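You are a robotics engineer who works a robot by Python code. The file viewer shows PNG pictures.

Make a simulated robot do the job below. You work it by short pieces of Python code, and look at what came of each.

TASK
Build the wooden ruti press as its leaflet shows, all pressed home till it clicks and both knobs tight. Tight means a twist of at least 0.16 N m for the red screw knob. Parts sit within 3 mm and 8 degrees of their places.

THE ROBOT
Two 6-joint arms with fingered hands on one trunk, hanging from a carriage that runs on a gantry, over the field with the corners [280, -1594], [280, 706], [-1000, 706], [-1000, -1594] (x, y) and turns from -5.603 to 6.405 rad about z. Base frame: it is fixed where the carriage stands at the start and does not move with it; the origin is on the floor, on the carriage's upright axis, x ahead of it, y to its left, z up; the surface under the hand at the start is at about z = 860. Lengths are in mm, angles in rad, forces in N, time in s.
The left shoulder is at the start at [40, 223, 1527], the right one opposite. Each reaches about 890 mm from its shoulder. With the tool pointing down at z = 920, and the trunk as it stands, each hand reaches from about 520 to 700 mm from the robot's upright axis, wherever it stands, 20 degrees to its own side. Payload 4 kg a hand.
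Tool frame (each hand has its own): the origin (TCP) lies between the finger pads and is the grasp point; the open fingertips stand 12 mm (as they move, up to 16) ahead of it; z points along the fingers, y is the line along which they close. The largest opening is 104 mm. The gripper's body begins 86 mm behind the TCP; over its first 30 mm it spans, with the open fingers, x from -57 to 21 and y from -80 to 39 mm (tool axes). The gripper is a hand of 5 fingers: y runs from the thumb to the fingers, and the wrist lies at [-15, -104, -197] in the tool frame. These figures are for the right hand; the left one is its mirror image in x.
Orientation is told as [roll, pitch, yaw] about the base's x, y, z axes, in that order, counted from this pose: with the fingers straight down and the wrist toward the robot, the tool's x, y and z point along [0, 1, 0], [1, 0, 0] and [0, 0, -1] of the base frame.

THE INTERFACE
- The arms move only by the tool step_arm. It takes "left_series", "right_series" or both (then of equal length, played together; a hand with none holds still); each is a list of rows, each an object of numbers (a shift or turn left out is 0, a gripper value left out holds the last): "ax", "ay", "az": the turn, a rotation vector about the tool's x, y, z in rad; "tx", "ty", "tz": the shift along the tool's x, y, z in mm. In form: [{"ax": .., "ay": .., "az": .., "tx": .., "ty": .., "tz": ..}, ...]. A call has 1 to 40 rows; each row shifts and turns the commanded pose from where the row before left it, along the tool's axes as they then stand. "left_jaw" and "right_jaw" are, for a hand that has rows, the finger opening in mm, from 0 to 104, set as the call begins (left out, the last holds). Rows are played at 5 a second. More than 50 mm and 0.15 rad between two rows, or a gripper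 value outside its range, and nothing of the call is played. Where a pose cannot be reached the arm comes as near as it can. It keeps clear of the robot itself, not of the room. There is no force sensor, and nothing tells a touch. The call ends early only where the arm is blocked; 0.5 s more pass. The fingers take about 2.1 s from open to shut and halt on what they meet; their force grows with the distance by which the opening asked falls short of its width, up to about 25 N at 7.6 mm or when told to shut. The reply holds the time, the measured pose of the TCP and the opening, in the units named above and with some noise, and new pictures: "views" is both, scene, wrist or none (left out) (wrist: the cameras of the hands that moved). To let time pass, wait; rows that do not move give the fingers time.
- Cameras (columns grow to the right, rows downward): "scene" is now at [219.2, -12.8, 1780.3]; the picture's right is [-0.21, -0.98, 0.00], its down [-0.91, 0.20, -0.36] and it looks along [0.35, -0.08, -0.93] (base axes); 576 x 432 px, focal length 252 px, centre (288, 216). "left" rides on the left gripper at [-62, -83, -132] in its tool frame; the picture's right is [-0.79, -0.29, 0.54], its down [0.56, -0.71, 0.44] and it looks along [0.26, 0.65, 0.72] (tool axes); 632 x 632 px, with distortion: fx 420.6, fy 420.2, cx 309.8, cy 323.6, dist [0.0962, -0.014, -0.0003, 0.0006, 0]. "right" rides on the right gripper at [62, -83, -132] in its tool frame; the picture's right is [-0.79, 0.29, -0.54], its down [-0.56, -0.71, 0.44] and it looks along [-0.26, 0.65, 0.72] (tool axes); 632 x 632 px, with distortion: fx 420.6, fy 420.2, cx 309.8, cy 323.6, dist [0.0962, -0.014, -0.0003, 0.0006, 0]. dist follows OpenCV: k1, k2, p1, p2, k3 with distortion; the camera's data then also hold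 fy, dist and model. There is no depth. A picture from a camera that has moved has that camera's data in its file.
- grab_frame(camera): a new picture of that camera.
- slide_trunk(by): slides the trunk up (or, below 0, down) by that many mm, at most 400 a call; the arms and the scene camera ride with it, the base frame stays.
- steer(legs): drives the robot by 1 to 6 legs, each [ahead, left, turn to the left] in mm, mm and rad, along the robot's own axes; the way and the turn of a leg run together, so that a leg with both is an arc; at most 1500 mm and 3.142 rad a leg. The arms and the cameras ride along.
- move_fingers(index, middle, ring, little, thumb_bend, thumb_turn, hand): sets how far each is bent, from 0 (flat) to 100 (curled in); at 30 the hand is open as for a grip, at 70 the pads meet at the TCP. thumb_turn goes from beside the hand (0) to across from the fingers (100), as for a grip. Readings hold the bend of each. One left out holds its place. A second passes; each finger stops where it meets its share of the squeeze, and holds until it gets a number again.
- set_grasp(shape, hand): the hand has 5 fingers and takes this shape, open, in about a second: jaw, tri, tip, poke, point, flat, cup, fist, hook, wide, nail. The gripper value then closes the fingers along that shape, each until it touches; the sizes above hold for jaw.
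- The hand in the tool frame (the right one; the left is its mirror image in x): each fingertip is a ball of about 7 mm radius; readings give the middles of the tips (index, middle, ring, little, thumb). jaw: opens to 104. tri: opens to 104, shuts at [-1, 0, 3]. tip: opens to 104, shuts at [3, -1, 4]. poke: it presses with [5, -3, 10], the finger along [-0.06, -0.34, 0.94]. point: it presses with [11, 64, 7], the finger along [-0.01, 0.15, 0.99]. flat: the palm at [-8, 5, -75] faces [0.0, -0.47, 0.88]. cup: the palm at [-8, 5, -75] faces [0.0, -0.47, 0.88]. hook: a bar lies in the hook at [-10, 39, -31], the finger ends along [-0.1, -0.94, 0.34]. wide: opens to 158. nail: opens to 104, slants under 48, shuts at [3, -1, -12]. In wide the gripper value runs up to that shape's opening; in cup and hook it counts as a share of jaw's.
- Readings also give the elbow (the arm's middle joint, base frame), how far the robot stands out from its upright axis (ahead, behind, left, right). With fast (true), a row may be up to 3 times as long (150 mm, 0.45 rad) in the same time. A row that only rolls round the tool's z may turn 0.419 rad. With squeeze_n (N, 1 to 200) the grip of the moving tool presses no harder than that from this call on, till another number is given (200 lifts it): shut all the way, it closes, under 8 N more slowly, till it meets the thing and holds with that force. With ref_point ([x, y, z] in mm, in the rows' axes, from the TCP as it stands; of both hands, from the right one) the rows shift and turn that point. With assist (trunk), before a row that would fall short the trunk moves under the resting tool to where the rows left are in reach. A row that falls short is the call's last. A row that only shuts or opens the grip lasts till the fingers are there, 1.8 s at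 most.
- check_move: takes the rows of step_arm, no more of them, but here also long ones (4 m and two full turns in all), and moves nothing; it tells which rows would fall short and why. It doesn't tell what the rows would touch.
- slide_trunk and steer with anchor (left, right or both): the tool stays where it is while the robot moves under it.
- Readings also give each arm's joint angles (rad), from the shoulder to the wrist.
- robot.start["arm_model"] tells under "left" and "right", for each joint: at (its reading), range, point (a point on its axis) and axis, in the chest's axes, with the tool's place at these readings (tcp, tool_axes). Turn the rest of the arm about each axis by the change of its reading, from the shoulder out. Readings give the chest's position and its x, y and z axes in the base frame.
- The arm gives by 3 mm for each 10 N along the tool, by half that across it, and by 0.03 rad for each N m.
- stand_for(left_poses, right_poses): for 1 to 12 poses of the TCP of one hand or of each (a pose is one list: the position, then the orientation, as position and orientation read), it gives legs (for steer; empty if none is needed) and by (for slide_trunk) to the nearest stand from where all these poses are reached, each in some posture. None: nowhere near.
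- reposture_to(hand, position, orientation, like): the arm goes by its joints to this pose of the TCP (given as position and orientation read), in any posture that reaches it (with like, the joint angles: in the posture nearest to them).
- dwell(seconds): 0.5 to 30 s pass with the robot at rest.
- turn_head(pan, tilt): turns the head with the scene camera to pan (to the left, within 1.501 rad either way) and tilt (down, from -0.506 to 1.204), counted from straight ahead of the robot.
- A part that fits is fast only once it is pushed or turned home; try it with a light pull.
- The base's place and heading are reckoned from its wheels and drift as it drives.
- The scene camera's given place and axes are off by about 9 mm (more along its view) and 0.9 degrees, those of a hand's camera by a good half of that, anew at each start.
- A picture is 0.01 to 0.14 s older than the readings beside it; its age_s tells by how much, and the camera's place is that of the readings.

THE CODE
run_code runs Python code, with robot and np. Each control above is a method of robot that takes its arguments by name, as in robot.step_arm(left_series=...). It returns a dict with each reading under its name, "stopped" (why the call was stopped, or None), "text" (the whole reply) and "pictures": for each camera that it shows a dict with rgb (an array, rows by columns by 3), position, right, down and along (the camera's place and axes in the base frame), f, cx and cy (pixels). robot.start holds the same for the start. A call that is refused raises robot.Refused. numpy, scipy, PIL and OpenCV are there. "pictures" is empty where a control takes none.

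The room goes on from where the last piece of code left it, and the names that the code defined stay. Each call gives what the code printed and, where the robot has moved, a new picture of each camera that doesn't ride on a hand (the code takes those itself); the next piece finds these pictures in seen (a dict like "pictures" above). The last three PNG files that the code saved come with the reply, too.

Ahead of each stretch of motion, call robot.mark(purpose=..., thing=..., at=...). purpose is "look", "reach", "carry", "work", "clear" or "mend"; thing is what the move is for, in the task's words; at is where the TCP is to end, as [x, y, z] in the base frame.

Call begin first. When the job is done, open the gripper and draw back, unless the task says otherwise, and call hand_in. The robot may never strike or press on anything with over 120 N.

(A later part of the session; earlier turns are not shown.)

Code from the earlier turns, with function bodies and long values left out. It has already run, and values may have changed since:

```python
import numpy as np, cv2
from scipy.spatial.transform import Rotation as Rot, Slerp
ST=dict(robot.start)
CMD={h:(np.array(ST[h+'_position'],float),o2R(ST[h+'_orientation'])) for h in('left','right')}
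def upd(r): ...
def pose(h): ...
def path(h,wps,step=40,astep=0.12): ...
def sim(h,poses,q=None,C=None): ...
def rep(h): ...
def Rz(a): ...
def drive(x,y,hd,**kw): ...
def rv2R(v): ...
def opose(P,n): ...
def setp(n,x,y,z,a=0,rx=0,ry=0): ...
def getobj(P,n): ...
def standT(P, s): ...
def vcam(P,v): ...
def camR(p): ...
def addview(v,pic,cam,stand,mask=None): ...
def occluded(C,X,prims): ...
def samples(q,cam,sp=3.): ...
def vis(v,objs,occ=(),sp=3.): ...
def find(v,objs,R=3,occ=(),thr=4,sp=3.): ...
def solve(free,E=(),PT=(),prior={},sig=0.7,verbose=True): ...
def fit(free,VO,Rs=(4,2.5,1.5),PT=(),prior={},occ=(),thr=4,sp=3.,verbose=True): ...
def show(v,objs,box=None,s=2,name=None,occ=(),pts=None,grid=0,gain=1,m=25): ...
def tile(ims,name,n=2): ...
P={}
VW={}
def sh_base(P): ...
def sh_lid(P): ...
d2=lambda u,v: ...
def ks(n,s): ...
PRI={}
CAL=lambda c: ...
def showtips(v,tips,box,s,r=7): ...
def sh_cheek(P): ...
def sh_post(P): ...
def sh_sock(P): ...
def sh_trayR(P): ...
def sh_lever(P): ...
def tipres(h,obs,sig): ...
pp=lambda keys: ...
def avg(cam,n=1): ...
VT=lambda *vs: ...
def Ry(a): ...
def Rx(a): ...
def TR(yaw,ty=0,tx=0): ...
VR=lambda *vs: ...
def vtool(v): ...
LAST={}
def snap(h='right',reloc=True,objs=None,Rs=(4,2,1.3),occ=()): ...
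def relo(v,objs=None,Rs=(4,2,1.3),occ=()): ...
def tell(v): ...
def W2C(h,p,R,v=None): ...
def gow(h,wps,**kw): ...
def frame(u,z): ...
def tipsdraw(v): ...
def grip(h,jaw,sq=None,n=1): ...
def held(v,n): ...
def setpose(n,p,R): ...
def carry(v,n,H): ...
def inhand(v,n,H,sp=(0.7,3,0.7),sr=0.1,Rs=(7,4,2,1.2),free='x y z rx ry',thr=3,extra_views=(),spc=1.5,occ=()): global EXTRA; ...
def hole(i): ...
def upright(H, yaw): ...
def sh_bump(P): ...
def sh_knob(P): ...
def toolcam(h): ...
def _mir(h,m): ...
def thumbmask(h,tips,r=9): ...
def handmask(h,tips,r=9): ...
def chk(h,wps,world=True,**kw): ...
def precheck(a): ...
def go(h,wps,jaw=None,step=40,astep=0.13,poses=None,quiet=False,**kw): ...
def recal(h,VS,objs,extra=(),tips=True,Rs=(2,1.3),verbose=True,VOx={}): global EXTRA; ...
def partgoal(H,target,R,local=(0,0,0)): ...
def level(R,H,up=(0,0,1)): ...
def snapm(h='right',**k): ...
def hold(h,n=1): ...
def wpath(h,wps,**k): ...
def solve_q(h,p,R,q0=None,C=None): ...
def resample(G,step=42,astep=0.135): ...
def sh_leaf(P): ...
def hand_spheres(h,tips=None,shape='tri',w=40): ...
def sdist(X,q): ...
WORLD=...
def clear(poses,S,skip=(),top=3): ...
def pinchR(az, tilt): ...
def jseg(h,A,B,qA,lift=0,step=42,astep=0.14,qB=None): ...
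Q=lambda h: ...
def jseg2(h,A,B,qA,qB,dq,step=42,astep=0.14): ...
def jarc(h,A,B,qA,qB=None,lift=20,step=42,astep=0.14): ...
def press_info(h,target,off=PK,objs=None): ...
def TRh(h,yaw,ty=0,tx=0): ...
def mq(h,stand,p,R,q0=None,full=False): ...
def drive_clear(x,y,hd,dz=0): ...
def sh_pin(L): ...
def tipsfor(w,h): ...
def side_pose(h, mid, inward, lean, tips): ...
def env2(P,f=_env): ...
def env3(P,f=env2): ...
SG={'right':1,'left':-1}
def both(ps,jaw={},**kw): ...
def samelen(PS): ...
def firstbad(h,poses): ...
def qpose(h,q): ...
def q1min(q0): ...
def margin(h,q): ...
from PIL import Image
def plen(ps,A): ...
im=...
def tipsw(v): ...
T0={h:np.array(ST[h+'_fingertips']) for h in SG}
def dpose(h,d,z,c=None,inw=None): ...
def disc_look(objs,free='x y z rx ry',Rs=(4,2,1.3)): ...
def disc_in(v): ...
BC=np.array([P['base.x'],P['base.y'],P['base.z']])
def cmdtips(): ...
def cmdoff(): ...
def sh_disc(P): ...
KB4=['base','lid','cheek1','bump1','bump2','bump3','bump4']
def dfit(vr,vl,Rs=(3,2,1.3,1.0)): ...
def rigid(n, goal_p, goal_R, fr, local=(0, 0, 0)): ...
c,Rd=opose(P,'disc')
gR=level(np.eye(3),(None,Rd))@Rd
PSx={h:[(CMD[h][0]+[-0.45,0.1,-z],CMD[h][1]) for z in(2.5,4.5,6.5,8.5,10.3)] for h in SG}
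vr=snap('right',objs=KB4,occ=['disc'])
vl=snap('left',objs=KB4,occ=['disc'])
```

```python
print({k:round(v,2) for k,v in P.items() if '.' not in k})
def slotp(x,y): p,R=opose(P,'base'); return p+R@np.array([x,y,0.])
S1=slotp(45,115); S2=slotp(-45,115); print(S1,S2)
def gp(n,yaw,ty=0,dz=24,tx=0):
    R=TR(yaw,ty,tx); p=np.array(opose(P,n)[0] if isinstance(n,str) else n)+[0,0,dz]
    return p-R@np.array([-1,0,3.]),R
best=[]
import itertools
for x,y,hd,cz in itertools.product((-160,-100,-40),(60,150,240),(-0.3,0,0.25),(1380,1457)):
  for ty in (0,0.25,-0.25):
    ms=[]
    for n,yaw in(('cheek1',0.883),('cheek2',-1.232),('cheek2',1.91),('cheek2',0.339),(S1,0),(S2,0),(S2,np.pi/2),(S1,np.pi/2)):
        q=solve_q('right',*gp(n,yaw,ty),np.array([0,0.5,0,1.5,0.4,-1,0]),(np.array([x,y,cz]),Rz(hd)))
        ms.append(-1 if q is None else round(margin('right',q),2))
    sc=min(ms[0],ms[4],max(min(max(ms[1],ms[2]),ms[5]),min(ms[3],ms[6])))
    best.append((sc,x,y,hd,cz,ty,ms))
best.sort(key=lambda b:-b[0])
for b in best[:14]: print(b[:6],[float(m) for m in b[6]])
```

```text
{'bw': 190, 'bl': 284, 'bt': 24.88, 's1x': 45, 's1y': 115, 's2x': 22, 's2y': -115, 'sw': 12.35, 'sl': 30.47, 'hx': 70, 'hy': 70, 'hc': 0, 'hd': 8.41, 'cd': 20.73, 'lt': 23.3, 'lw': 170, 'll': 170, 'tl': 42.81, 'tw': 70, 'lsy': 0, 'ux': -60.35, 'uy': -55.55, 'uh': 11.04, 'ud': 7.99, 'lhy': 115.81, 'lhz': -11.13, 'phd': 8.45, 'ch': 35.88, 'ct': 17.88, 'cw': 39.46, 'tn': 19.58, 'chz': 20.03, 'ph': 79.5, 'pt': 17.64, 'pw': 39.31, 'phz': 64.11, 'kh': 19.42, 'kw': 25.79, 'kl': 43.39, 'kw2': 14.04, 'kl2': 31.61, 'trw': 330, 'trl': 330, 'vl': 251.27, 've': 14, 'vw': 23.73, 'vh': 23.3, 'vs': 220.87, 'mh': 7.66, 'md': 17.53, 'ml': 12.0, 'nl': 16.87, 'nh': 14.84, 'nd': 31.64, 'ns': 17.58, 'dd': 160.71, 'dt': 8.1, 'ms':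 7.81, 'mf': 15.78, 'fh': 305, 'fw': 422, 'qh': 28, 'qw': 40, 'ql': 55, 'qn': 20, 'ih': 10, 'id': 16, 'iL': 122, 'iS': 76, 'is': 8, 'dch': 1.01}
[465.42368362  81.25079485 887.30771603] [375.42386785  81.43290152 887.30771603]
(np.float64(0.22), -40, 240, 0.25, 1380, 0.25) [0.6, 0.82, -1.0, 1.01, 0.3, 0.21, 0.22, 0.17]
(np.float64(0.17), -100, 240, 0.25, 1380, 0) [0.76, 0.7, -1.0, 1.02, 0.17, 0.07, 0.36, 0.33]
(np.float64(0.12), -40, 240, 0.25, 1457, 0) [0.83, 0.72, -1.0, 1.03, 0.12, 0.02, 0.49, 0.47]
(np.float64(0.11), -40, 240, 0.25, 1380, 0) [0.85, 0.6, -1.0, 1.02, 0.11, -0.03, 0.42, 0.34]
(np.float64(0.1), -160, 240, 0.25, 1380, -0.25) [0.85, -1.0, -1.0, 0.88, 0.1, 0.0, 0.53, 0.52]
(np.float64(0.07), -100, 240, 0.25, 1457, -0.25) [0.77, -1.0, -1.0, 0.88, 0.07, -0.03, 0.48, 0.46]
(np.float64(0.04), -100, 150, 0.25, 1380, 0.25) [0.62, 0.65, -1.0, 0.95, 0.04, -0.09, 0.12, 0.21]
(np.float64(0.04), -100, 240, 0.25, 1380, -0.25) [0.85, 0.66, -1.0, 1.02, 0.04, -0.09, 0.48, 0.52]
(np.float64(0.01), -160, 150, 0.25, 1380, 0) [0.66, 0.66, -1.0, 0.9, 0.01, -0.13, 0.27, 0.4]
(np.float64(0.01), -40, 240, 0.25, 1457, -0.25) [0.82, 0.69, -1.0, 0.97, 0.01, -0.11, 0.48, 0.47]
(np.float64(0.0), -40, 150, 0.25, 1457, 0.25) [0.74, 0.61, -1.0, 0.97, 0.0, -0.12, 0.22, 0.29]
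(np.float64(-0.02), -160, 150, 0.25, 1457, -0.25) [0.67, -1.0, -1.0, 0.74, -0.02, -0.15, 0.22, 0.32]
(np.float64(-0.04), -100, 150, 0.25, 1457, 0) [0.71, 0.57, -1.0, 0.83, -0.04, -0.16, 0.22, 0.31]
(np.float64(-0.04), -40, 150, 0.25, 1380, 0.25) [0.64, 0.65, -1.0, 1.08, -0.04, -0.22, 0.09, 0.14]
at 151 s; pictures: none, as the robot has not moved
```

```python
def mg(h,st,pR,q0=(0,0.5,0,1.5,0.4,-1,0)):
    q=solve_q(h,pR[0],pR[1],np.array(q0,float),(np.array([st[0],st[1],st[3]]),Rz(st[2])))
    return -1. if q is None else round(float(margin(h,q)),2)
LC=opose(P,'lid')[0]
def lidg(c,z,lr=0.35,ll=0.35,wr=70,wl=22):
    return {'right':side_pose('right',[c[0],c[1]-85-7,z],[0,1,0],lr,tipsfor(wr,'right')),'left':side_pose('left',[c[0],c[1]+128+7,z],[0,-1,0],ll,tipsfor(wl,'left'))}
out=[]
for st in itertools.product((-190,-150,-110),(250,290),(0,-0.12,0.12),(1380,1440)):
    L=lidg(LC,888); ml=[mg(h,st,L[h]) for h in L]
    if min(ml)<0.03: continue
    b=[]
    for ty in(-0.3,0,0.3,0.5):
        b.append((min(mg('right',st,gp('cheek1',0.883,ty)),mg('right',st,gp(S1,0,ty))),min(mg('right',st,gp('cheek2',-1.232,ty)),mg('right',st,gp(S2,0,ty))),min(mg('right',st,gp('cheek2',0.339,ty)),mg('right',st,gp(S2,np.pi/2,ty))),min(mg('right',st,gp('cheek2',1.91,ty)),mg('right',st,gp(S2,0,ty)))))
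    print(st,ml,b)
```

```text
(-190, 250, 0, 1380) [0.17, 0.1] [(-1.0, -1.0, -1.0, -1.0), (-1.0, -1.0, -1.0, -1.0), (-1.0, -1.0, -1.0, -1.0), (-1.0, -1.0, -1.0, -1.0)]
(-190, 250, 0, 1440) [0.24, 0.17] [(-1.0, -1.0, -1.0, -1.0), (-1.0, -1.0, -1.0, -1.0), (-1.0, -1.0, -1.0, -1.0), (-1.0, -1.0, -1.0, -1.0)]
(-190, 250, -0.12, 1380) [0.12, 0.17] [(-1.0, -1.0, -1.0, -1.0), (-1.0, -1.0, -1.0, -1.0), (-1.0, -1.0, -1.0, -1.0), (-1.0, -1.0, -1.0, -1.0)]
(-190, 250, 0.12, 1380) [0.25, 0.05] [(-1.0, -1.0, -1.0, -1.0), (-1.0, -1.0, -1.0, -1.0), (-1.0, -1.0, -1.0, -1.0), (-1.0, 0.33, -1.0, -1.0)]
(-190, 290, 0, 1380) [0.24, 0.04] [(-1.0, -1.0, -1.0, -1.0), (-1.0, -1.0, -1.0, -1.0), (-1.0, -1.0, -1.0, -1.0), (-1.0, -1.0, -1.0, -1.0)]
(-190, 290, -0.12, 1380) [0.18, 0.11] [(-1.0, -1.0, -1.0, -1.0), (-1.0, -1.0, -1.0, -1.0), (-1.0, -1.0, -1.0, -1.0), (-1.0, -1.0, -1.0, -1.0)]
(-150, 250, 0, 1440) [0.13, 0.06] [(-1.0, -1.0, -1.0, -1.0), (-1.0, -1.0, -1.0, -1.0), (-1.0, -1.0, -1.0, -1.0), (-1.0, -1.0, -1.0, -1.0)]
(-150, 250, -0.12, 1440) [0.08, 0.12] [(-1.0, -1.0, -1.0, -1.0), (-1.0, -1.0, -1.0, -1.0), (-1.0, -1.0, -1.0, -1.0), (-1.0, -1.0, -1.0, -1.0)]
(-150, 290, -0.12, 1380) [0.1, 0.03] [(-1.0, -1.0, -1.0, -1.0), (-1.0, -1.0, -1.0, -1.0), (-1.0, -1.0, -1.0, -1.0), (-1.0, -1.0, -1.0, -1.0)]
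(-150, 290, -0.12, 1440) [0.15, 0.06] [(-1.0, -1.0, -1.0, -1.0), (-1.0, -1.0, -1.0, -1.0), (-1.0, -1.0, -1.0, -1.0), (-1.0, -1.0, -1.0, -1.0)]
at 151 s; pictures: none, as the robot has not moved
```

```python
out=[]
for st in itertools.product((-90,-50,-10),(220,280,330),(0.1,0.25,0.4),(1380,)):
    for ty in(0,0.2):
        ms=[min(mg('right',st,gp(n,yaw,ty,dz)) for dz in(24,85)) for n,yaw in(('cheek1',0.883),('cheek2',-1.232),(S1,0),(S2,0))]
        out.append((min(ms),st,ty,ms))
out.sort(key=lambda b:-b[0])
for o in out[:10]: print(o)
```

```text
(0.23, (-90, 280, 0.25, 1380), 0, [0.68, 0.59, 0.29, 0.23])
(0.22, (-50, 330, 0.1, 1380), 0, [0.57, 0.67, 0.24, 0.22])
(0.17, (-90, 220, 0.4, 1380), 0.2, [0.72, 0.74, 0.41, 0.17])
(0.17, (-90, 280, 0.4, 1380), 0, [0.92, 0.64, 0.41, 0.17])
(0.17, (-90, 330, 0.4, 1380), 0, [0.7, 0.76, 0.4, 0.17])
(0.17, (-50, 280, 0.25, 1380), 0, [0.79, 0.53, 0.27, 0.17])
(0.16, (-90, 220, 0.4, 1380), 0, [0.97, 0.49, 0.3, 0.16])
(0.14, (-50, 330, 0.25, 1380), 0, [0.74, 0.65, 0.38, 0.14])
(0.13, (-50, 280, 0.25, 1380), 0.2, [0.55, 0.74, 0.37, 0.13])
(0.13, (-10, 330, 0.1, 1380), 0, [0.62, 0.59, 0.23, 0.13])
at 151 s; pictures: none, as the robot has not moved
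```

```python
robot.mark(purpose='clear',thing='metal disc',at=[420,-125,950])
INW={'right':np.array([0,1.,0]),'left':np.array([0,-1.,0])}
PSx={h:[(CMD[h][0]-INW[h]*d+[0,0,z],CMD[h][1]) for d,z in((3,0.3),(6,0.8),(9,1.5),(14,5))] for h in SG}
C1=dict(CMD); 
CMD.update({h:PSx[h][-1] for h in SG})
pl=path('left',[(CMD['left'][0]+[0,8,45],None,25),([300,270,1010],side_pose('left',[0,0,0],[0,-1,0],0.3,T0['left'])[1])])
pr=path('right',[(CMD['right'][0]+[0,0,48],None,17)])
CMD.update(C1)
PSx={'left':PSx['left']+pl,'right':PSx['right']+pr}
for h in SG: print(h,len(PSx[h]),clear(PSx[h][4:],hand_spheres(h,ST[h+'_fingertips'])),sim(h,PSx[h]))
both(PSx)
setp('disc',BC[0],BC[1],897)
vr=snap('right',objs=KB4,occ=['disc'])
fit(ks('disc','x y z rx ry'),{vr:['disc']},Rs=(7,4,2,1.2),sp=3)
show(vr,KB4+['disc'],s=1.5,name='a.png')
```

```text
right 7 [(21.5, 'base', 14, 0), (33.1, 'bump3', 14, 0), (36.3, 'bump4', 10, 0)] {'margin': np.float64(0.11), 'err': np.float64(0.0), 'jump': np.float64(0.07), 'q': array([ 0.65, -0.19,  0.  ,  1.04,  0.1 , -0.95,  0.29])}
left 12 [(31.9, 'base', 14, 0), (40.7, 'bump1', 14, 0), (44.2, 'lid', 3, 0)] {'margin': np.float64(0.08), 'err': np.float64(0.0), 'jump': np.float64(0.17), 'q': array([ 0.34,  0.26,  0.  ,  1.75,  0.41, -1.4 ,  0.3 ])}
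left pos [ 300.5  266.2 1007.3] ori [-0.311  0.011  0.12 ] d [ 0.5 -3.8 -2.7] da [-0.01  -0.003  0.001] w 49.2 t 154.5 chest [-281.6, -34.7, 1380.4]
right pos [ 418.7 -126.5  952.5] ori [ 0.446 -0.016 -0.12 ] d [-1.4  6.3  0.4] da [ 0.001  0.003 -0.001] w 49.5 t 154.5 chest [-281.6, -34.7, 1380.4]
 reloc n=164 med=0.17 [-0.06  0.25  0.41] [ 0.0002 -0.0003  0.002 ]
R70 tool [ 419.28 -127.39  953.69] true-cmd [-0.86  5.41  1.56] [ 0.0006  0.0019 -0.0041] tips [[7.6, 31.5, 4.7], [-10.1, -3.8, -47.1], [0.5, -33.1, 2.7]]
edges {'R70': (149, 0.29)} pts 
disc.x=422.19(0.19)  disc.y=-34.33(0.08)  disc.z=893.83(0.58)  disc.rx=0.0204(0.0039)  disc.ry=0.0064(0.0057)
at 154 s; pictures: scene, a.png
```

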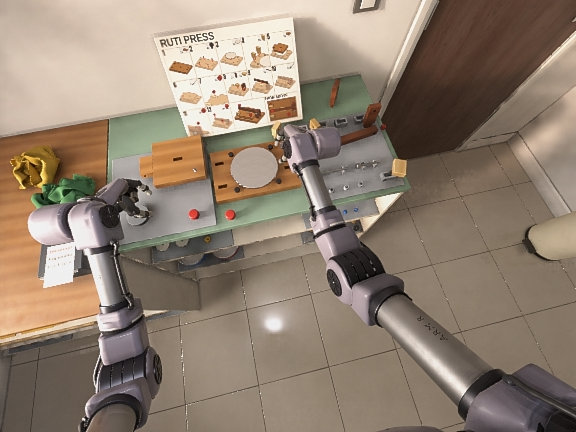

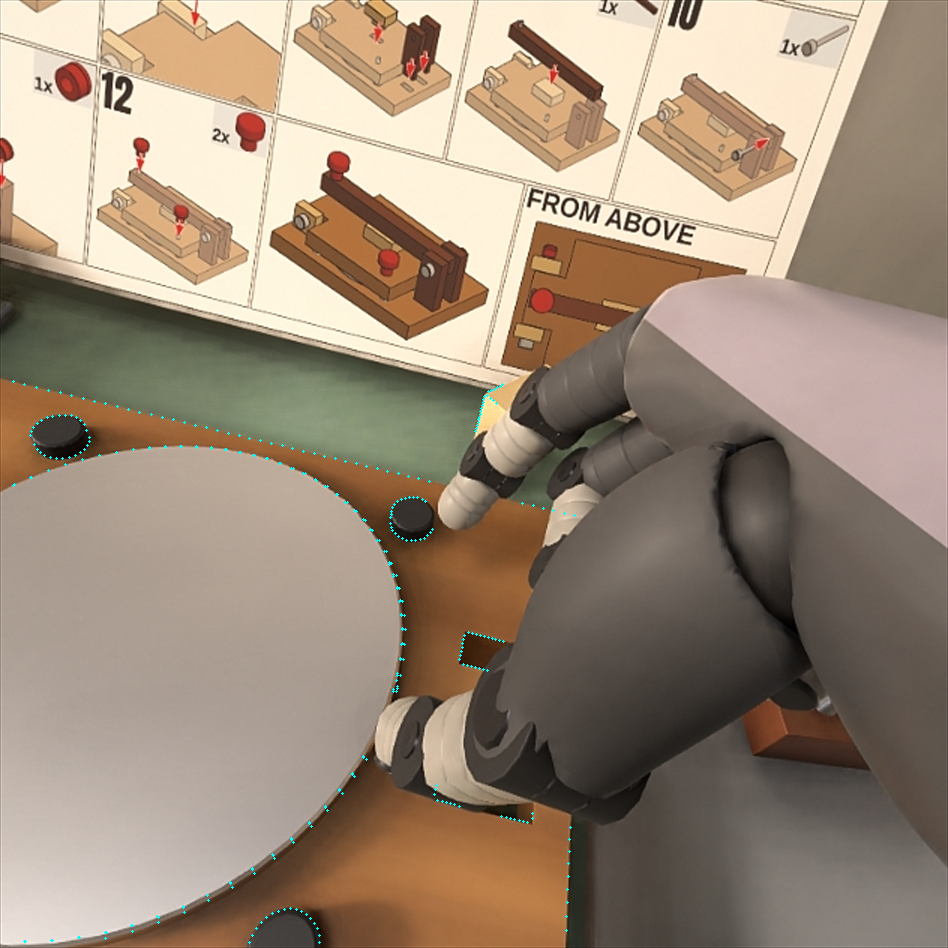

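```python
setp('disc',BC[0],BC[1],896); fit(ks('disc','z'),{vr:['disc']},Rs=(3,2,1.2),sp=3)
WORLD.append('disc')
p,R=pose('right'); x0,y0,h0=ST['robot x, y, heading']; q=Q('right')
for s in np.linspace(0,1,6):
    st=(x0+(-90-x0)*s,y0+(280-y0)*s,h0+(0.25-h0)*s,1380); q=solve_q('right',p,R,q,(np.array([st[0],st[1],1380]),Rz(st[2]))); print(q.round(2),round(margin('right',q),2))
print(drive_clear(-90,280,0.25)['left'])
```

```text
edges {'R70': (125, 0.41)} pts 
disc.z=895.72(0.12)
[ 0.64 -0.21  0.    1.05  0.08 -0.95  0.3 ] 0.09
[ 0.46 -0.04  0.    1.37  0.22 -1.1   0.29] 0.2
[ 0.29  0.18  0.    1.61  0.41 -1.15  0.36] 0.36
[ 0.08  0.48  0.    1.77  0.62 -1.05  0.49] 0.66
[-0.24  0.87  0.    1.85  0.82 -0.73  0.69] 0.66
Traceback (most recent call last):
  File "code123", line 5, in <module>
    st=(x0+(-90-x0)*s,y0+(280-y0)*s,h0+(0.25-h0)*s,1380); q=solve_q('right',p,R,q,(np.array([st[0],st[1],1380]),Rz(st[2]))); print(q.round(2),round(margin('right',q),2))
                                                                                                                                   ^^^^^^^
AttributeError: 'NoneType' object has no attribute 'round'
at 154 s; pictures: none, as the robot has not moved
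```

```python
for yaw,ty in((0.0,0),(0.3,0),(0.6,0),(0.88,0),(0.3,0.2),(0.0,0.2)):
    R=TR(yaw,ty); q=Q('right'); o=[]
    for s in np.linspace(0,1,6):
        st=(x0+(-90-x0)*s,y0+(280-y0)*s,h0+(0.25-h0)*s,1380); q1=solve_q('right',np.array([420,-127,953.]),R,q,(np.array([st[0],st[1],1380]),Rz(st[2])))
        if q1 is None: o.append(None); continue
        q=q1; o.append((round(float(margin('right',q)),2),round(float(q[5]),2)))
    print(yaw,ty,o)
print(drive_clear(-90,280,0.25))
for yaw in(0,0.3,0.6,0.88): print(yaw,mq('right',(-90,280,0.25,1380),np.array([420,-34,905.]),TR(yaw),full=True))
for n,yaw in(('cheek1',0.883),('cheek2',-1.232),(S1,0),(S2,0)): print(mq('right',(-90,280,0.25,1380),*gp(n,yaw),full=True))
```

```text
0.0 0 [(0.01, -0.98), (0.08, -1.15), (0.2, -1.27), (0.43, -1.31), (0.61, -1.17), (0.49, -0.63)]
0.3 0 [(0.07, -1.02), (0.15, -1.2), (0.29, -1.31), (0.53, -1.29), (0.63, -1.07), None]
0.6 0 [(0.15, -1.08), (0.23, -1.28), (0.38, -1.37), (0.61, -1.32), (0.69, -1.06), (0.12, -0.06)]
0.88 0 [(0.22, -1.13), (0.3, -1.37), (0.45, -1.46), (0.6, -1.41), (0.79, -1.17), (0.7, -0.61)]
0.3 0.2 [(0.15, -1.06), (0.24, -1.24), (0.4, -1.32), (0.64, -1.26), (0.71, -0.98), (0.15, -0.06)]
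0.0 0.2 [(0.07, -1.0), (0.15, -1.17), (0.3, -1.26), (0.56, -1.23), (0.63, -1.0), None]
{'left': ([(67.8, 'env10', 14, 12), (117.4, 'knob2', 14, 0)], array([ 397.,  718., 1007.])), 'right': ([(38.9, 'lid', 14, 13), (40.7, 'leaf', 3, 18)], array([610., 367., 952.]))}
0 [-0.26, 0.56, 0.0, 1.95, 0.24, -1.06, 0.52]
0.3 [-0.29, 0.69, 0.0, 1.94, 0.52, -0.94, 0.23]
0.6 [-0.27, 0.8, 0.0, 1.9, 0.86, -0.89, -0.15]
0.88 [-0.21, 0.85, 0.0, 1.83, 1.15, -0.96, -0.54]
[0.53, 0.72, 0.0, 0.88, 1.19, -1.25, -1.17]
[0.37, 0.63, 0.0, 1.0, -0.04, -1.25, 1.29]
[0.03, 0.11, 0.0, 1.84, -0.06, -1.25, 0.28]
[-0.22, 0.05, 0.0, 2.09, -0.12, -1.25, 0.28]
at 154 s; pictures: none, as the robot has not moved
```

```python
st=(x0,y0,h0,1380)
for yaw in(0.88,1.1):
  for ty in(0,0.15):
    print(yaw,ty,[mg('right',st,(np.array([420,-38,z]),TR(yaw,ty))) for z in(900,960)])
for pt in([420,-38,950.],[440,-60,960.],[470,-90,970.]):
    R=TR(0.88); q=Q('right'); o=[]
    for s in np.linspace(0,1,9):
        st=(x0+(-90-x0)*s,y0+(280-y0)*s,h0+(0.25-h0)*s,1380); q1=solve_q('right',np.array(pt),R,q,(np.array([st[0],st[1],1380]),Rz(st[2])))
        if q1 is None: o.append(None); continue
        q=q1; o.append((round(float(margin('right',q)),2),round(float(q[5]),2)))
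    print(pt,o)
```

```text
0.88 0 [-1.0, 0.08]
0.88 0.15 [-1.0, -1.0]
1.1 0 [-1.0, -1.0]
1.1 0.15 [-1.0, -1.0]
[420, -38, 950.0] [None, (0.12, -1.2), (0.16, -1.34), (0.23, -1.43), (0.32, -1.48), (0.44, -1.47), (0.62, -1.39), (0.64, -1.21), (0.58, -0.89)]
[440, -60, 960.0] [None, (0.19, -1.18), (0.23, -1.33), (0.3, -1.42), (0.4, -1.47), (0.52, -1.46), (0.62, -1.39), (0.72, -1.22), (0.67, -0.92)]
[470, -90, 970.0] [None, (0.25, -0.99), (0.34, -1.28), (0.4, -1.39), (0.49, -1.45), (0.55, -1.45), (0.61, -1.39), (0.75, -1.26), (0.82, -1.02)]
at 154 s; pictures: none, as the robot has not moved
```

```python
robot.mark(purpose='reach',thing='metal disc',at=[420,-34,906])
CMD['right']=(CMD['right'][0]+[-0.9,5.4,1.5],CMD['right'][1]); CMD['left']=(CMD['left'][0]+[0.5,-4.5,-2],CMD['left'][1])
ps=path('right',[([416,-105,950],TR(0.88))],astep=0.14); print(len(ps),firstbad('right',ps),sim('right',ps),clear(ps,hand_spheres('right',shape='tri',w=50)))
upd(robot.set_grasp(shape='tri',hand='right'))
go('right',None,poses=ps,jaw=32)
drive(-90,280,0.25,anchor='right'); CUR='st5'
for k in ks(CUR,'x y a'): P.setdefault(k,0.)
for h in SG: rep(h)
print(Q('right'),ST['right_fingertips'])
```

```text
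8 (None, '') {'margin': np.float64(0.11), 'err': np.float64(0.0), 'jump': np.float64(0.16), 'q': array([ 0.94, -0.2 ,  0.  ,  0.62,  0.35, -1.1 , -0.84])} [(43.1, 'disc', 10, 7), (51.5, 'base', 10, 7), (54.0, 'bump4', 11, 4)]
right pos [ 416.7 -104.4  950. ] ori [ 0.005 -0.002  0.884] d [0.7 0.6 0. ] da [0.005 0.003 0.004] w 31.5 t 157.9 chest [-281.5, -34.9, 1380.4]
None [-92.6, 283.7, 0.254] [-92.8, 283.4, 1380.5]
right pos [ 415.4 -100.1  951.2] ori [ 0.002 -0.007  0.879] d [0. 0. 0.] da [0. 0. 0.] w 32.3 t 165.9 chest [-92.8, 283.4, 1380.5]
left pos [ 394.9  720.9 1009.2] ori [-0.311  0.011  0.375] d [0. 0. 0.] da [0. 0. 0.] w 49.2 t 165.9 chest [-92.8, 283.4, 1380.5]
[-0.431  1.314  0.     1.801  1.625 -0.632 -0.646] [[8.0, 23.1, 4.3], [-9.9, 22.4, 3.9], [-26.3, -7.5, -55.1], [-42.5, -8.6, -62.0], [0.4, -24.5, 3.2]]
at 166 s; pictures: scene
```

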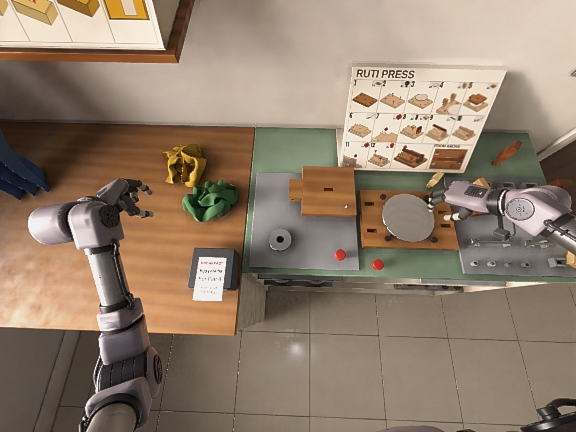

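```python
v=snap('scene'); fit(ks(CUR,'x y a'),{v:['knob1','knob2','lid','base','disc']},Rs=(4,2,1.3),prior={CUR+'.x':(0,5),CUR+'.y':(0,5),CUR+'.a':(0,0.01)})
KB5=['base','lid','cheek1','bump1','bump2','bump3','bump4']
vr=snap('right',objs=KB5,occ=['disc'])
fit(ks('disc','x y z'),{vr:['disc']},Rs=(3,2,1.2),sp=3)
show(vr,KB5+['disc'],s=1.5,name='a.png')
```

```text
edges {'S71': (486, 0.26)} pts 
st5.x=-0.11(0.21)  st5.y=-0.06(0.24)  st5.a=0.0003(0.0014)
 reloc n=617 med=0.17 [-0.53 -0.65 -0.6 ] [ 0.0015 -0.0016 -0.0009]
R72 tool [ 417.25 -101.43  949.55] true-cmd [ 1.85 -1.33 -1.65] [ 0.0021 -0.0003 -0.0012] tips [[8.0, 23.1, 4.3], [-9.9, 22.4, 3.9], [0.4, -24.5, 3.2]]
edges {'R72': (189, 0.26)} pts 
disc.x=420.33(0.05)  disc.y=-34.53(0.08)  disc.z=895.90(0.13)
at 166 s; pictures: a.png
```

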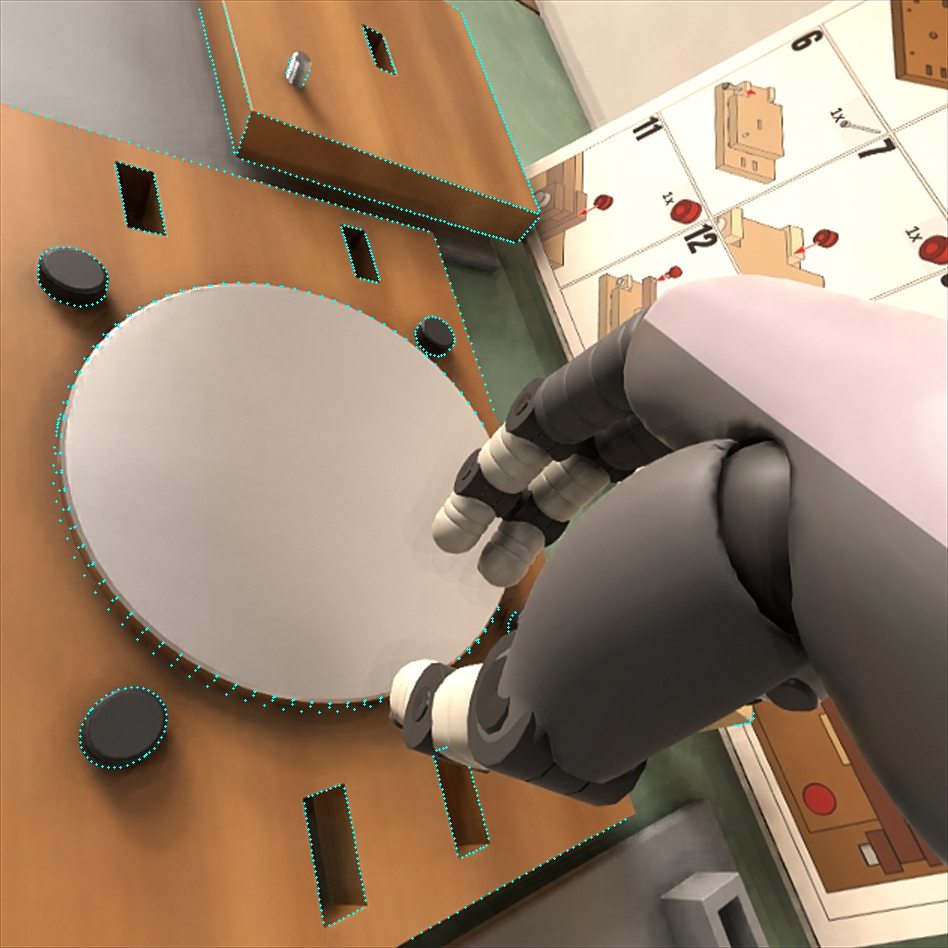

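```python
robot.mark(purpose='work',thing='metal disc',at=[420,-34,906])
Rp=TR(0.88,0,0.05)
gow('right',[([BC[0]-2,BC[1]-12,922],Rp,35),([BC[0],BC[1],910],Rp,10),([BC[0],BC[1],899],Rp,3.7)])
vr=snap('right',objs=KB5,occ=['disc'])
setp('disc',BC[0],BC[1],895.6); fit(ks('disc','x y z'),{vr:['disc']},Rs=(3,2,1.2),sp=3)
print(ST['right_fingertips'])
show(vr,KB5+['disc'],s=1.5,name='a.png')
```

```text
right pos [422.4 -31.3 907.1] ori [-0.002  0.032  0.881] d [4.1 1.  6.4] da [ 0.015 -0.013 -0.   ] w 32.3 t 167.7 chest [-91.6, 283.3, 1380.4]
 reloc n=657 med=0.22 [-0.34 -0.35  0.14] [ 0.0005 -0.0003 -0.0008]
R73 tool [423.15 -30.54 907.51] true-cmd [4.81 1.78 6.86] [ 0.015  -0.0136 -0.0009] tips [[6.3, 20.2, 2.8], [-9.9, 21.2, 3.1], [0.4, -24.5, 3.2]]
edges {'R73': (108, 0.26)} pts 
disc.x=420.37(0.04)  disc.y=-33.83(0.06)  disc.z=895.30(0.10)
[[6.3, 20.2, 2.8], [-9.9, 21.2, 3.1], [-26.3, -7.5, -55.1], [-42.5, -8.6, -62.0], [0.4, -24.5, 3.2]]
at 168 s; pictures: scene, a.png
```

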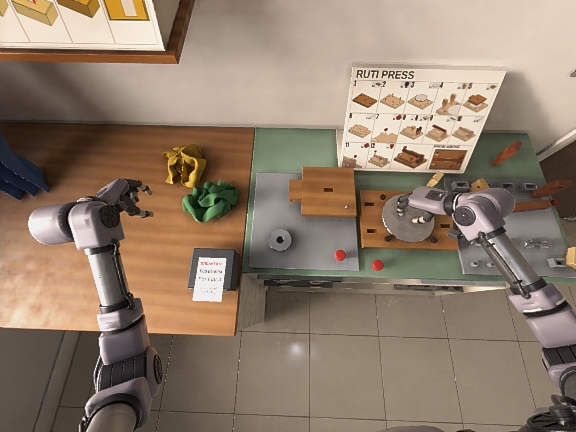

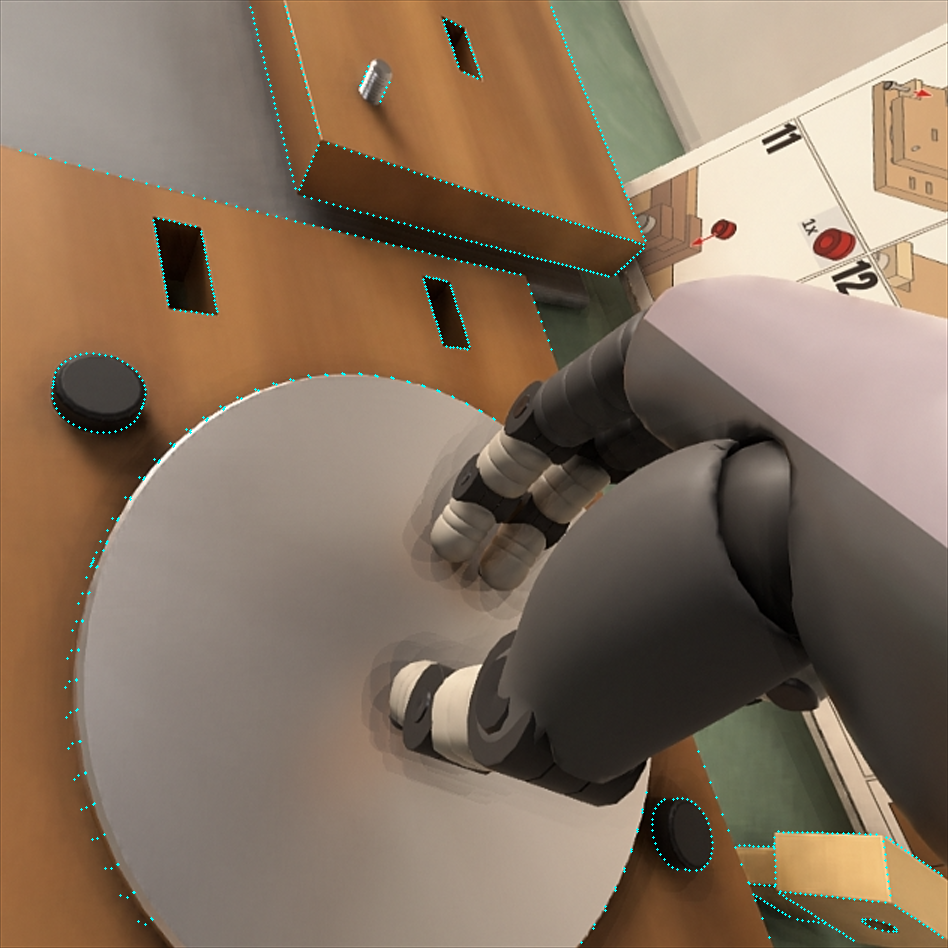

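```python
setp('disc',BC[0],BC[1],895.3)
LAST['right']='R72'
TC=np.array([-0.6,-0.9,3.6])   # centre of the three-finger grip in the tool
def gp(n,yaw,ty=0,dz=28.5,tx=0):
    R=TR(yaw,ty,tx); p=np.array(opose(P,n)[0] if isinstance(n,str) else n)+[0,0,dz]
    return p-R@TC,R
def smooth(h,wps,step=42,astep=0.14,r=0.35):
    # corner-cutting of a waypoint path, world poses
    G=[CMD[h]]+path(h,wps,step=4,astep=0.02); X=np.array([g[0] for g in G]); k=int(len(G)*0+6)
    Y=X.copy()
    for i in range(len(G)):
        w=min(k,i,len(G)-1-i); Y[i]=X[i-w:i+w+1].mean(0)
    return resample([(y,g[1]) for y,g in zip(Y,G)],step,astep)
def wsm(h,wps,**k): return smooth(h,[W2C(h,w[0],w[1]) for w in wps],**k)
y1=P['cheek1.a']+np.pi
g=gp('cheek1',y1,dz=62)
ps=wsm('right',[([424,-36,935],TR(y1)),([510,-105,950],TR(y1)),g],step=36)
print(clear(ps[1:],hand_spheres('right',ST['right_fingertips'])),clear(gp('cheek1',y1),hand_spheres('right',ST['right_fingertips'])),sim('right',ps))
robot.mark(purpose='reach',thing='first light cheek',at=gp('cheek1',y1)[0].round().tolist())
go('right',None,poses=ps)
KB6=['base','lid','disc','bump1','bump3','bump4','leaf']
vr=snap('right',objs=['base','lid','disc','bump1','bump3'])
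fit(ks('cheek1','x y a'),{vr:['cheek1']},Rs=(3,2,1.2),sp=1.5)
show(vr,KB6+['cheek1'],s=1.5,name='a.png')
```

```text
[(23.8, 'cheek1', 10, 4), (35.1, 'disc', 14, 0), (37.9, 'leaf', 11, 4)] [(5.0, 'cheek1', 10, 0), (15.4, 'leaf', 11, 0), (17.6, 'env12', 11, 0)] {'margin': np.float64(0.66), 'err': np.float64(0.1), 'jump': np.float64(0.25), 'q': array([ 0.48,  0.78,  0.  ,  1.04,  1.22, -1.3 , -1.05])}
right pos [ 557.  -138.   946.5] ori [0.002 0.001 0.885] d [ 1.8 -0.1 -0.2] da [0.003 0.002 0.001] w 32.9 t 169.5 chest [-92.0, 283.4, 1380.3]
 reloc n=249 med=0.29 [-0.85  0.03 -0.34] [-0.0008  0.0001 -0.0005]
R74 tool [ 556.54 -138.38  946.48] true-cmd [ 1.33 -0.46 -0.27] [ 0.0024  0.0016 -0.0014] tips [[8.1, 23.0, 4.2], [-10.5, 23.2, 3.8], [0.4, -24.5, 3.2]]
edges {'R74': (370, 0.19)} pts 
cheek1.x=556.84(0.05)  cheek1.y=-140.17(0.03)  cheek1.a=-2.2604(0.0026)
at 170 s; pictures: scene, a.png
```

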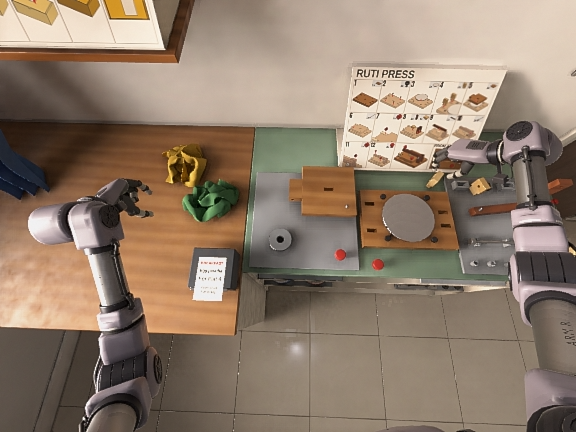

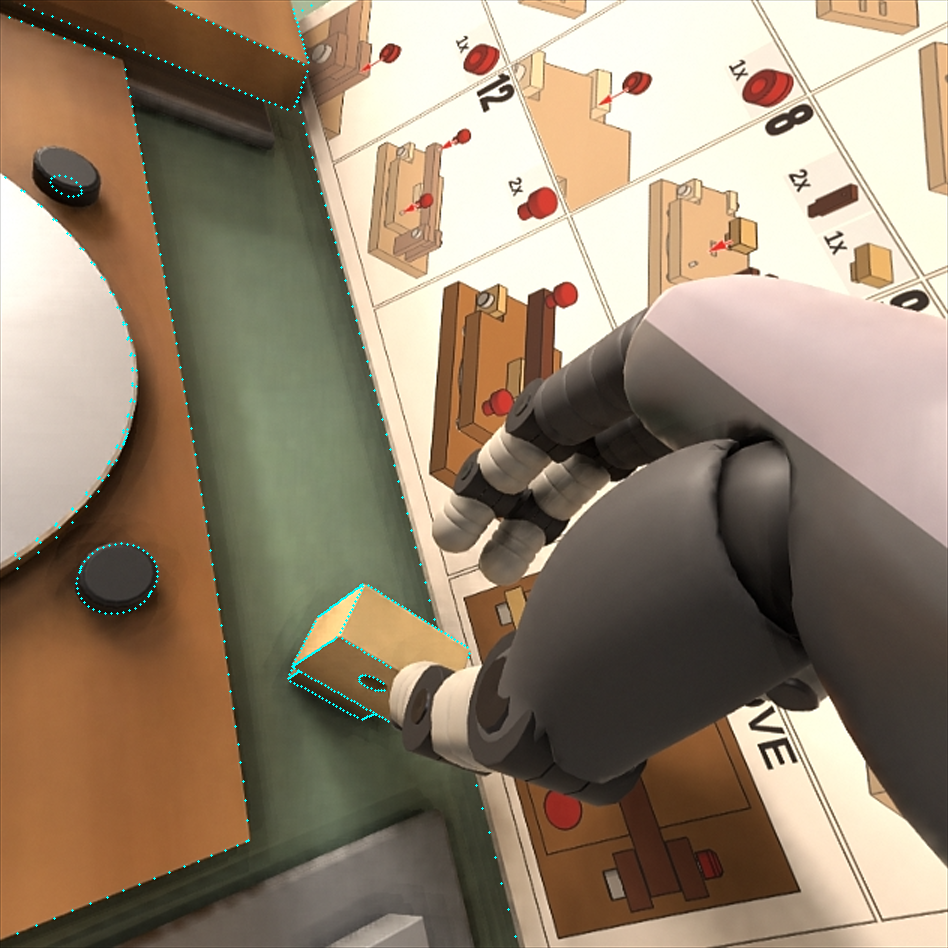

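```python
y1=P['cheek1.a']+np.pi
gow('right',[(*gp('cheek1',y1,dz=40),12),(*gp('cheek1',y1),6)])
grip('right',0,20)
v0=snap('right',objs=['base','lid','disc','bump3']); H=held(v0,'cheek1'); print(H[0].round(2))
H,im=inhand(v0,'cheek1',H,sp=(1.5,1.5,1.5),sr=0.06,free='x y z a rx ry'); im.save('a.png')
```

```text
right pos [ 556.4 -140.4  910.6] ori [0.001 0.001 0.885] d [ 0.8 -1.8 -1.3] da [0.002 0.003 0.002] w 32.9 t 171.3 chest [-91.8, 283.4, 1380.3]
grip None 13.5 [[6.5, 12.5, 3.9], [-10.2, 12.8, 3.7], [0.6, -16.4, 3.6]] t 172.6
 reloc n=179 med=0.30 [-0.8   0.31  0.83] [ 0.0008 -0.0014 -0.0011]
R75 tool [ 557.16 -140.54  910.83] true-cmd [ 1.54 -1.91 -1.04] [ 0.0003  0.0031 -0.0006] tips [[6.5, 12.5, 3.9], [-10.2, 12.8, 3.7], [0.6, -16.4, 3.6]]
[ 0.49  0.16 31.33]
edges {'R75': (365, 0.16)} pts 
cheek1.x=556.59(0.21)  cheek1.y=-141.27(0.09)  cheek1.z=877.88(0.40)  cheek1.a=-2.2784(0.0028)  cheek1.rx=0.0027(0.0019)  cheek1.ry=0.0089(0.0023)
in hand [-2.000e-02 -8.500e-01  3.295e+01] axis [-0.009  0.001 -1.   ] change [-0.5  -1.01  1.62] [0.2 0.5 1. ]
Traceback (most recent call last):
  File "code130", line 5, in <module>
    H,im=inhand(v0,'cheek1',H,sp=(1.5,1.5,1.5),sr=0.06,free='x y z a rx ry'); im.save('a.png')
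                                                                              ^^^^^^^
AttributeError: 'numpy.ndarray' object has no attribute 'save'. Did you mean: 'ravel'?
at 173 s; pictures: scene
```

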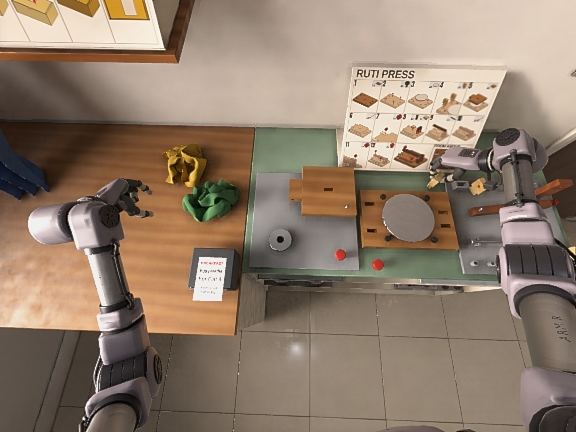

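```python
def sv(im,name='a.png'): Image.fromarray(im).save(name)
def part_pose(H,target,Rpart,local=(0,0,0)):
    # tool pose that puts the held part's point 'local' at target with rotation Rpart
    R=Rpart@H[1].T; return np.array(target,float)-R@(H[0]+H[1]@np.array(local,float)),R
def part_clear(poses,H,S,skip=(),top=3):
    S2=S.copy(); S2[:,:3]=H[0]+S[:,:3]@H[1].T; return clear(poses,S2,skip=skip,top=top)
def boxpts(c,s,tag=20,d=8):
    g=[np.linspace(c[i]-s[i]/2,c[i]+s[i]/2,max(2,int(s[i]/d)+1)) for i in range(3)]
    X=np.array(list(itertools.product(*g))); return np.c_[X,np.zeros(len(X)),np.full(len(X),tag)]
CH=np.vstack([boxpts((0,0,18),(18,40,36)),boxpts((0,0,-10),(12,30,20),21)])
RB=opose(P,'base')[1]
Rg=RB@Rz(np.pi)
gh=part_pose(H,S1+[0,0,19.6+5],Rg); print(gh[0].round(1),Rot.from_matrix(gh[1]@TR(0).T).as_rotvec().round(3))
p0,R0_=vtool(v0)
ps=wsm('right',[(p0+[0,0,52],R0_),([490,20,968],TR(0.2)),(gh[0]+[0,0,18],gh[1]),gh],step=36)
ps=[(CMD['right'][0]+[0,0,5],CMD['right'][1])]+ps
print(len(ps),sim('right',ps),clear(ps,hand_spheres('right',ST['right_fingertips']),skip=['cheek1']),part_clear(ps[2:],H,CH,skip=['cheek1']))
print([p.round().tolist() for p,_ in ps])
```

```text
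[466.2  81.6 944.9] [-0.009 -0.001  0.017]
10 {'margin': np.float64(0.32), 'err': np.float64(0.0), 'jump': np.float64(0.29), 'q': array([ 0.05,  0.14,  0.  ,  1.92, -0.04, -1.34,  0.27])} [(23.5, 'leaf', 11, 0), (24.7, 'env12', 11, 0), (31.5, 'base', 14, 0)] [(5.6, 'base', 21, 7), (19.3, 'disc', 21, 3), (19.4, 'bump2', 21, 6)]
[[556.0, -139.0, 917.0], [555.0, -138.0, 945.0], [548.0, -120.0, 964.0], [535.0, -90.0, 965.0], [523.0, -59.0, 966.0], [510.0, -29.0, 967.0], [497.0, 2.0, 968.0], [484.0, 32.0, 968.0], [472.0, 64.0, 965.0], [465.0, 83.0, 946.0]]
at 173 s; pictures: none, as the robot has not moved
```

```python
robot.mark(purpose='carry',thing='first light cheek',at=part_pose(H,S1,Rg)[0].round().tolist())
ps=ps[:-1]+[(ps[-1][0]+[1,-2,7],ps[-1][1]),ps[-1]]
go('right',None,poses=ps)
def check_part(n,H,objs,target,Rg,occ=(),h='right',name='a.png',local=(0,0,0),sp=(1,1,1),sr=0.04):
    # picture, relocalise, refit the held part, report its error to the target pose
    p,R=pose(h); setpose(n,p+R@H[0],R@H[1])
    v=snap(h,objs=objs,occ=[n,*occ]); H2,im=inhand(v,n,H,sp=sp,sr=sr,free='x y z a rx ry')
    p,R=opose(P,n); print('error to goal: point',(p+R@np.array(local,float)-target).round(2),'rot',Rot.from_matrix(R@Rg.T).as_rotvec().round(3))
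    tile([im,cv2.resize(show(v,objs+[n],s=1.3,occ=[n]),(im.shape[0],im.shape[0]))],name,2)
    return v,H2
KB7=['base','lid','disc','bump1','bump2','bump3','bump4']
v,H=check_part('cheek1',H,KB7,S1,Rg,local=(0,0,-19.6))
```

```text
right pos [466.1  82.  945.6] ori [-0.011  0.     0.021] d [ 1.4 -1.5 -0.3] da [-0.002  0.004  0.004] w 11.7 t 175.3 chest [-91.7, 283.5, 1380.4]
 reloc n=452 med=0.24 [ 0.21  0.84 -0.75] [ 0.0001 -0.0019  0.    ]
R76 tool [467.65  81.61 944.79] true-cmd [ 2.96 -1.86 -1.12] [ 0.0005 -0.0007  0.0013] tips [[6.5, 12.5, 3.9], [-10.2, 12.8, 3.7], [0.0, -13.5, 2.1]]
edges {'R76': (369, 0.25)} pts 
cheek1.x=466.57(0.19)  cheek1.y=81.39(0.11)  cheek1.z=912.37(0.38)  cheek1.a=3.1394(0.0027)  cheek1.rx=0.0024(0.0017)  cheek1.ry=0.0003(0.0025)
in hand [ 0.08 -1.24 32.41] axis [-0.011  0.005 -1.   ] change [ 0.09 -0.4  -0.54] [0.2 0.1 0.1]
error to goal: point [1.14 0.18 5.46] rot [ 0.002  0.    -0.   ]
at 175 s; pictures: scene, a.png
```

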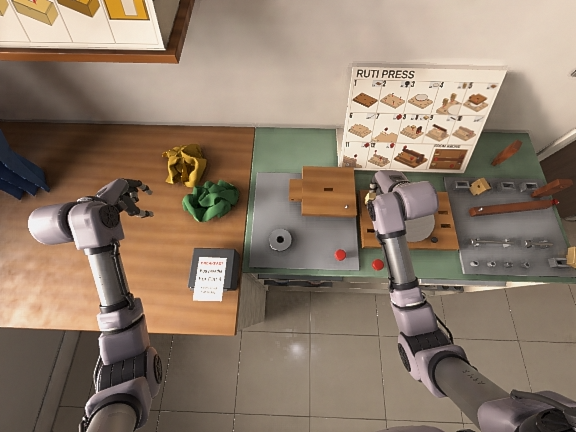

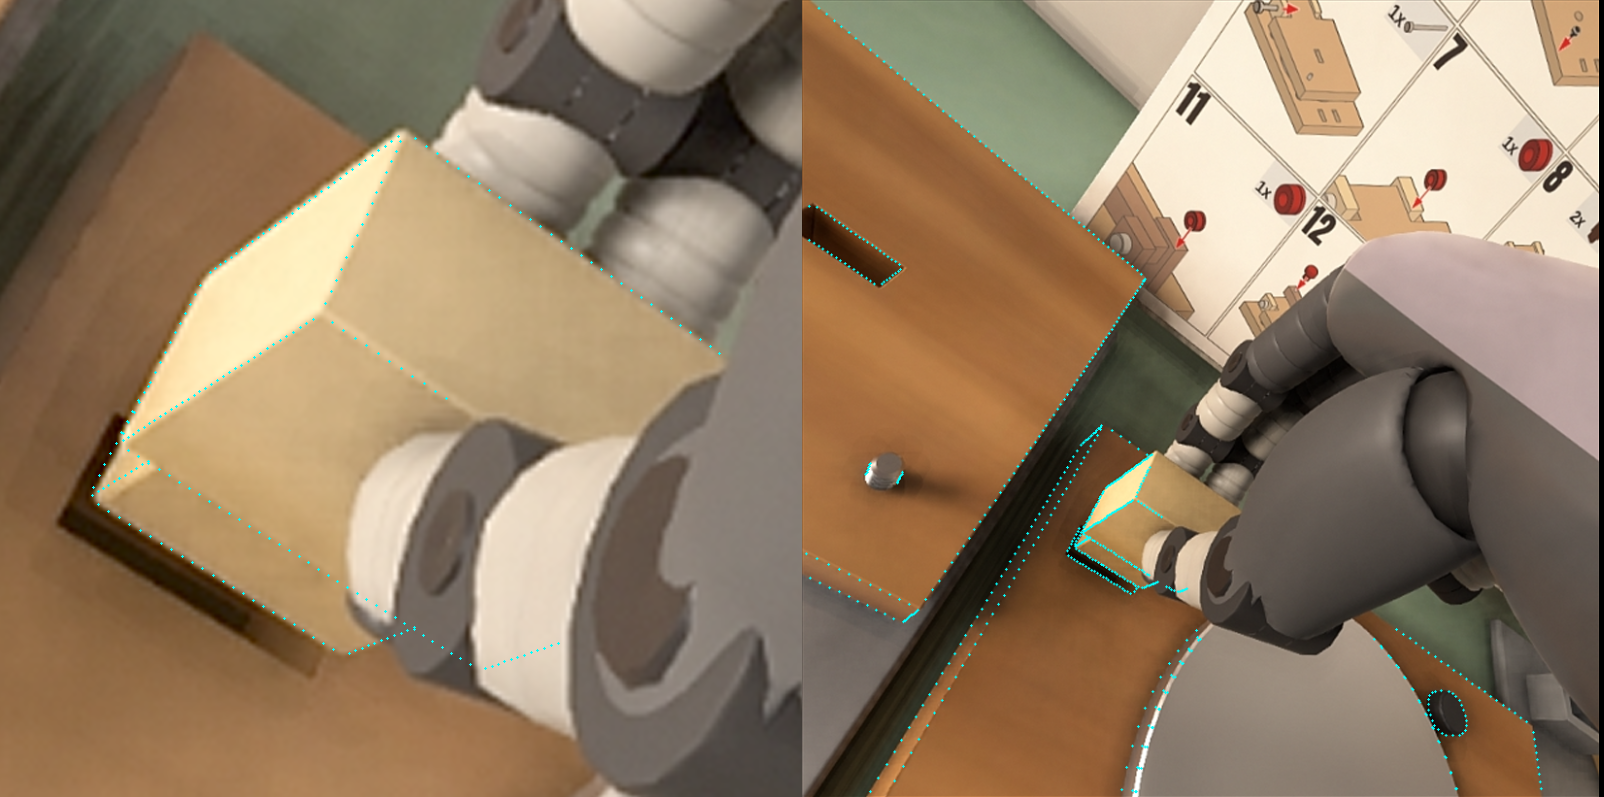

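```python
def rel(h,ds,rv=None,**kw):
    p,R=CMD[h]; R1=R if rv is None else rv2R(rv)@R
    return go(h,None,poses=[(p+np.array(d,float),R1) for d in ds],**kw)
rel('right',[(-0.85,-0.35,-z) for z in(2.5,4.5,6.5,8.5,11)])
v,H=check_part('cheek1',H,KB7,S1,Rg,local=(0,0,-19.6))
```

```text
right pos [466.2  82.5 933.8] ori [-0.011  0.     0.021] d [ 2.4 -0.6 -1.1] da [-0.002  0.004  0.004] w 11.6 t 176.6 chest [-91.8, 283.4, 1380.3]
 reloc n=428 med=0.21 [ 1.23 -0.17 -0.9 ] [-0.0002 -0.0027 -0.0007]
R77 tool [466.74  81.32 934.11] true-cmd [ 2.89 -1.8  -0.8 ] [0.     0.0001 0.0023] tips [[6.5, 12.5, 3.9], [-10.2, 12.8, 3.7], [0.0, -13.5, 2.1]]
edges {'R77': (354, 0.4)} pts 
cheek1.x=466.78(0.25)  cheek1.y=80.91(0.13)  cheek1.z=901.49(0.49)  cheek1.a=3.1533(0.0034)  cheek1.rx=-0.0005(0.0020)  cheek1.ry=-0.0285(0.0030)
in hand [-0.12 -0.1  32.62] axis [-0.008 -0.024 -1.   ] change [-0.2   1.14  0.21] [-1.7 -0.2 -0.7]
error to goal: point [ 1.91 -0.35 -5.41] rot [-0.001 -0.029  0.014]
at 177 s; pictures: scene, a.png
```

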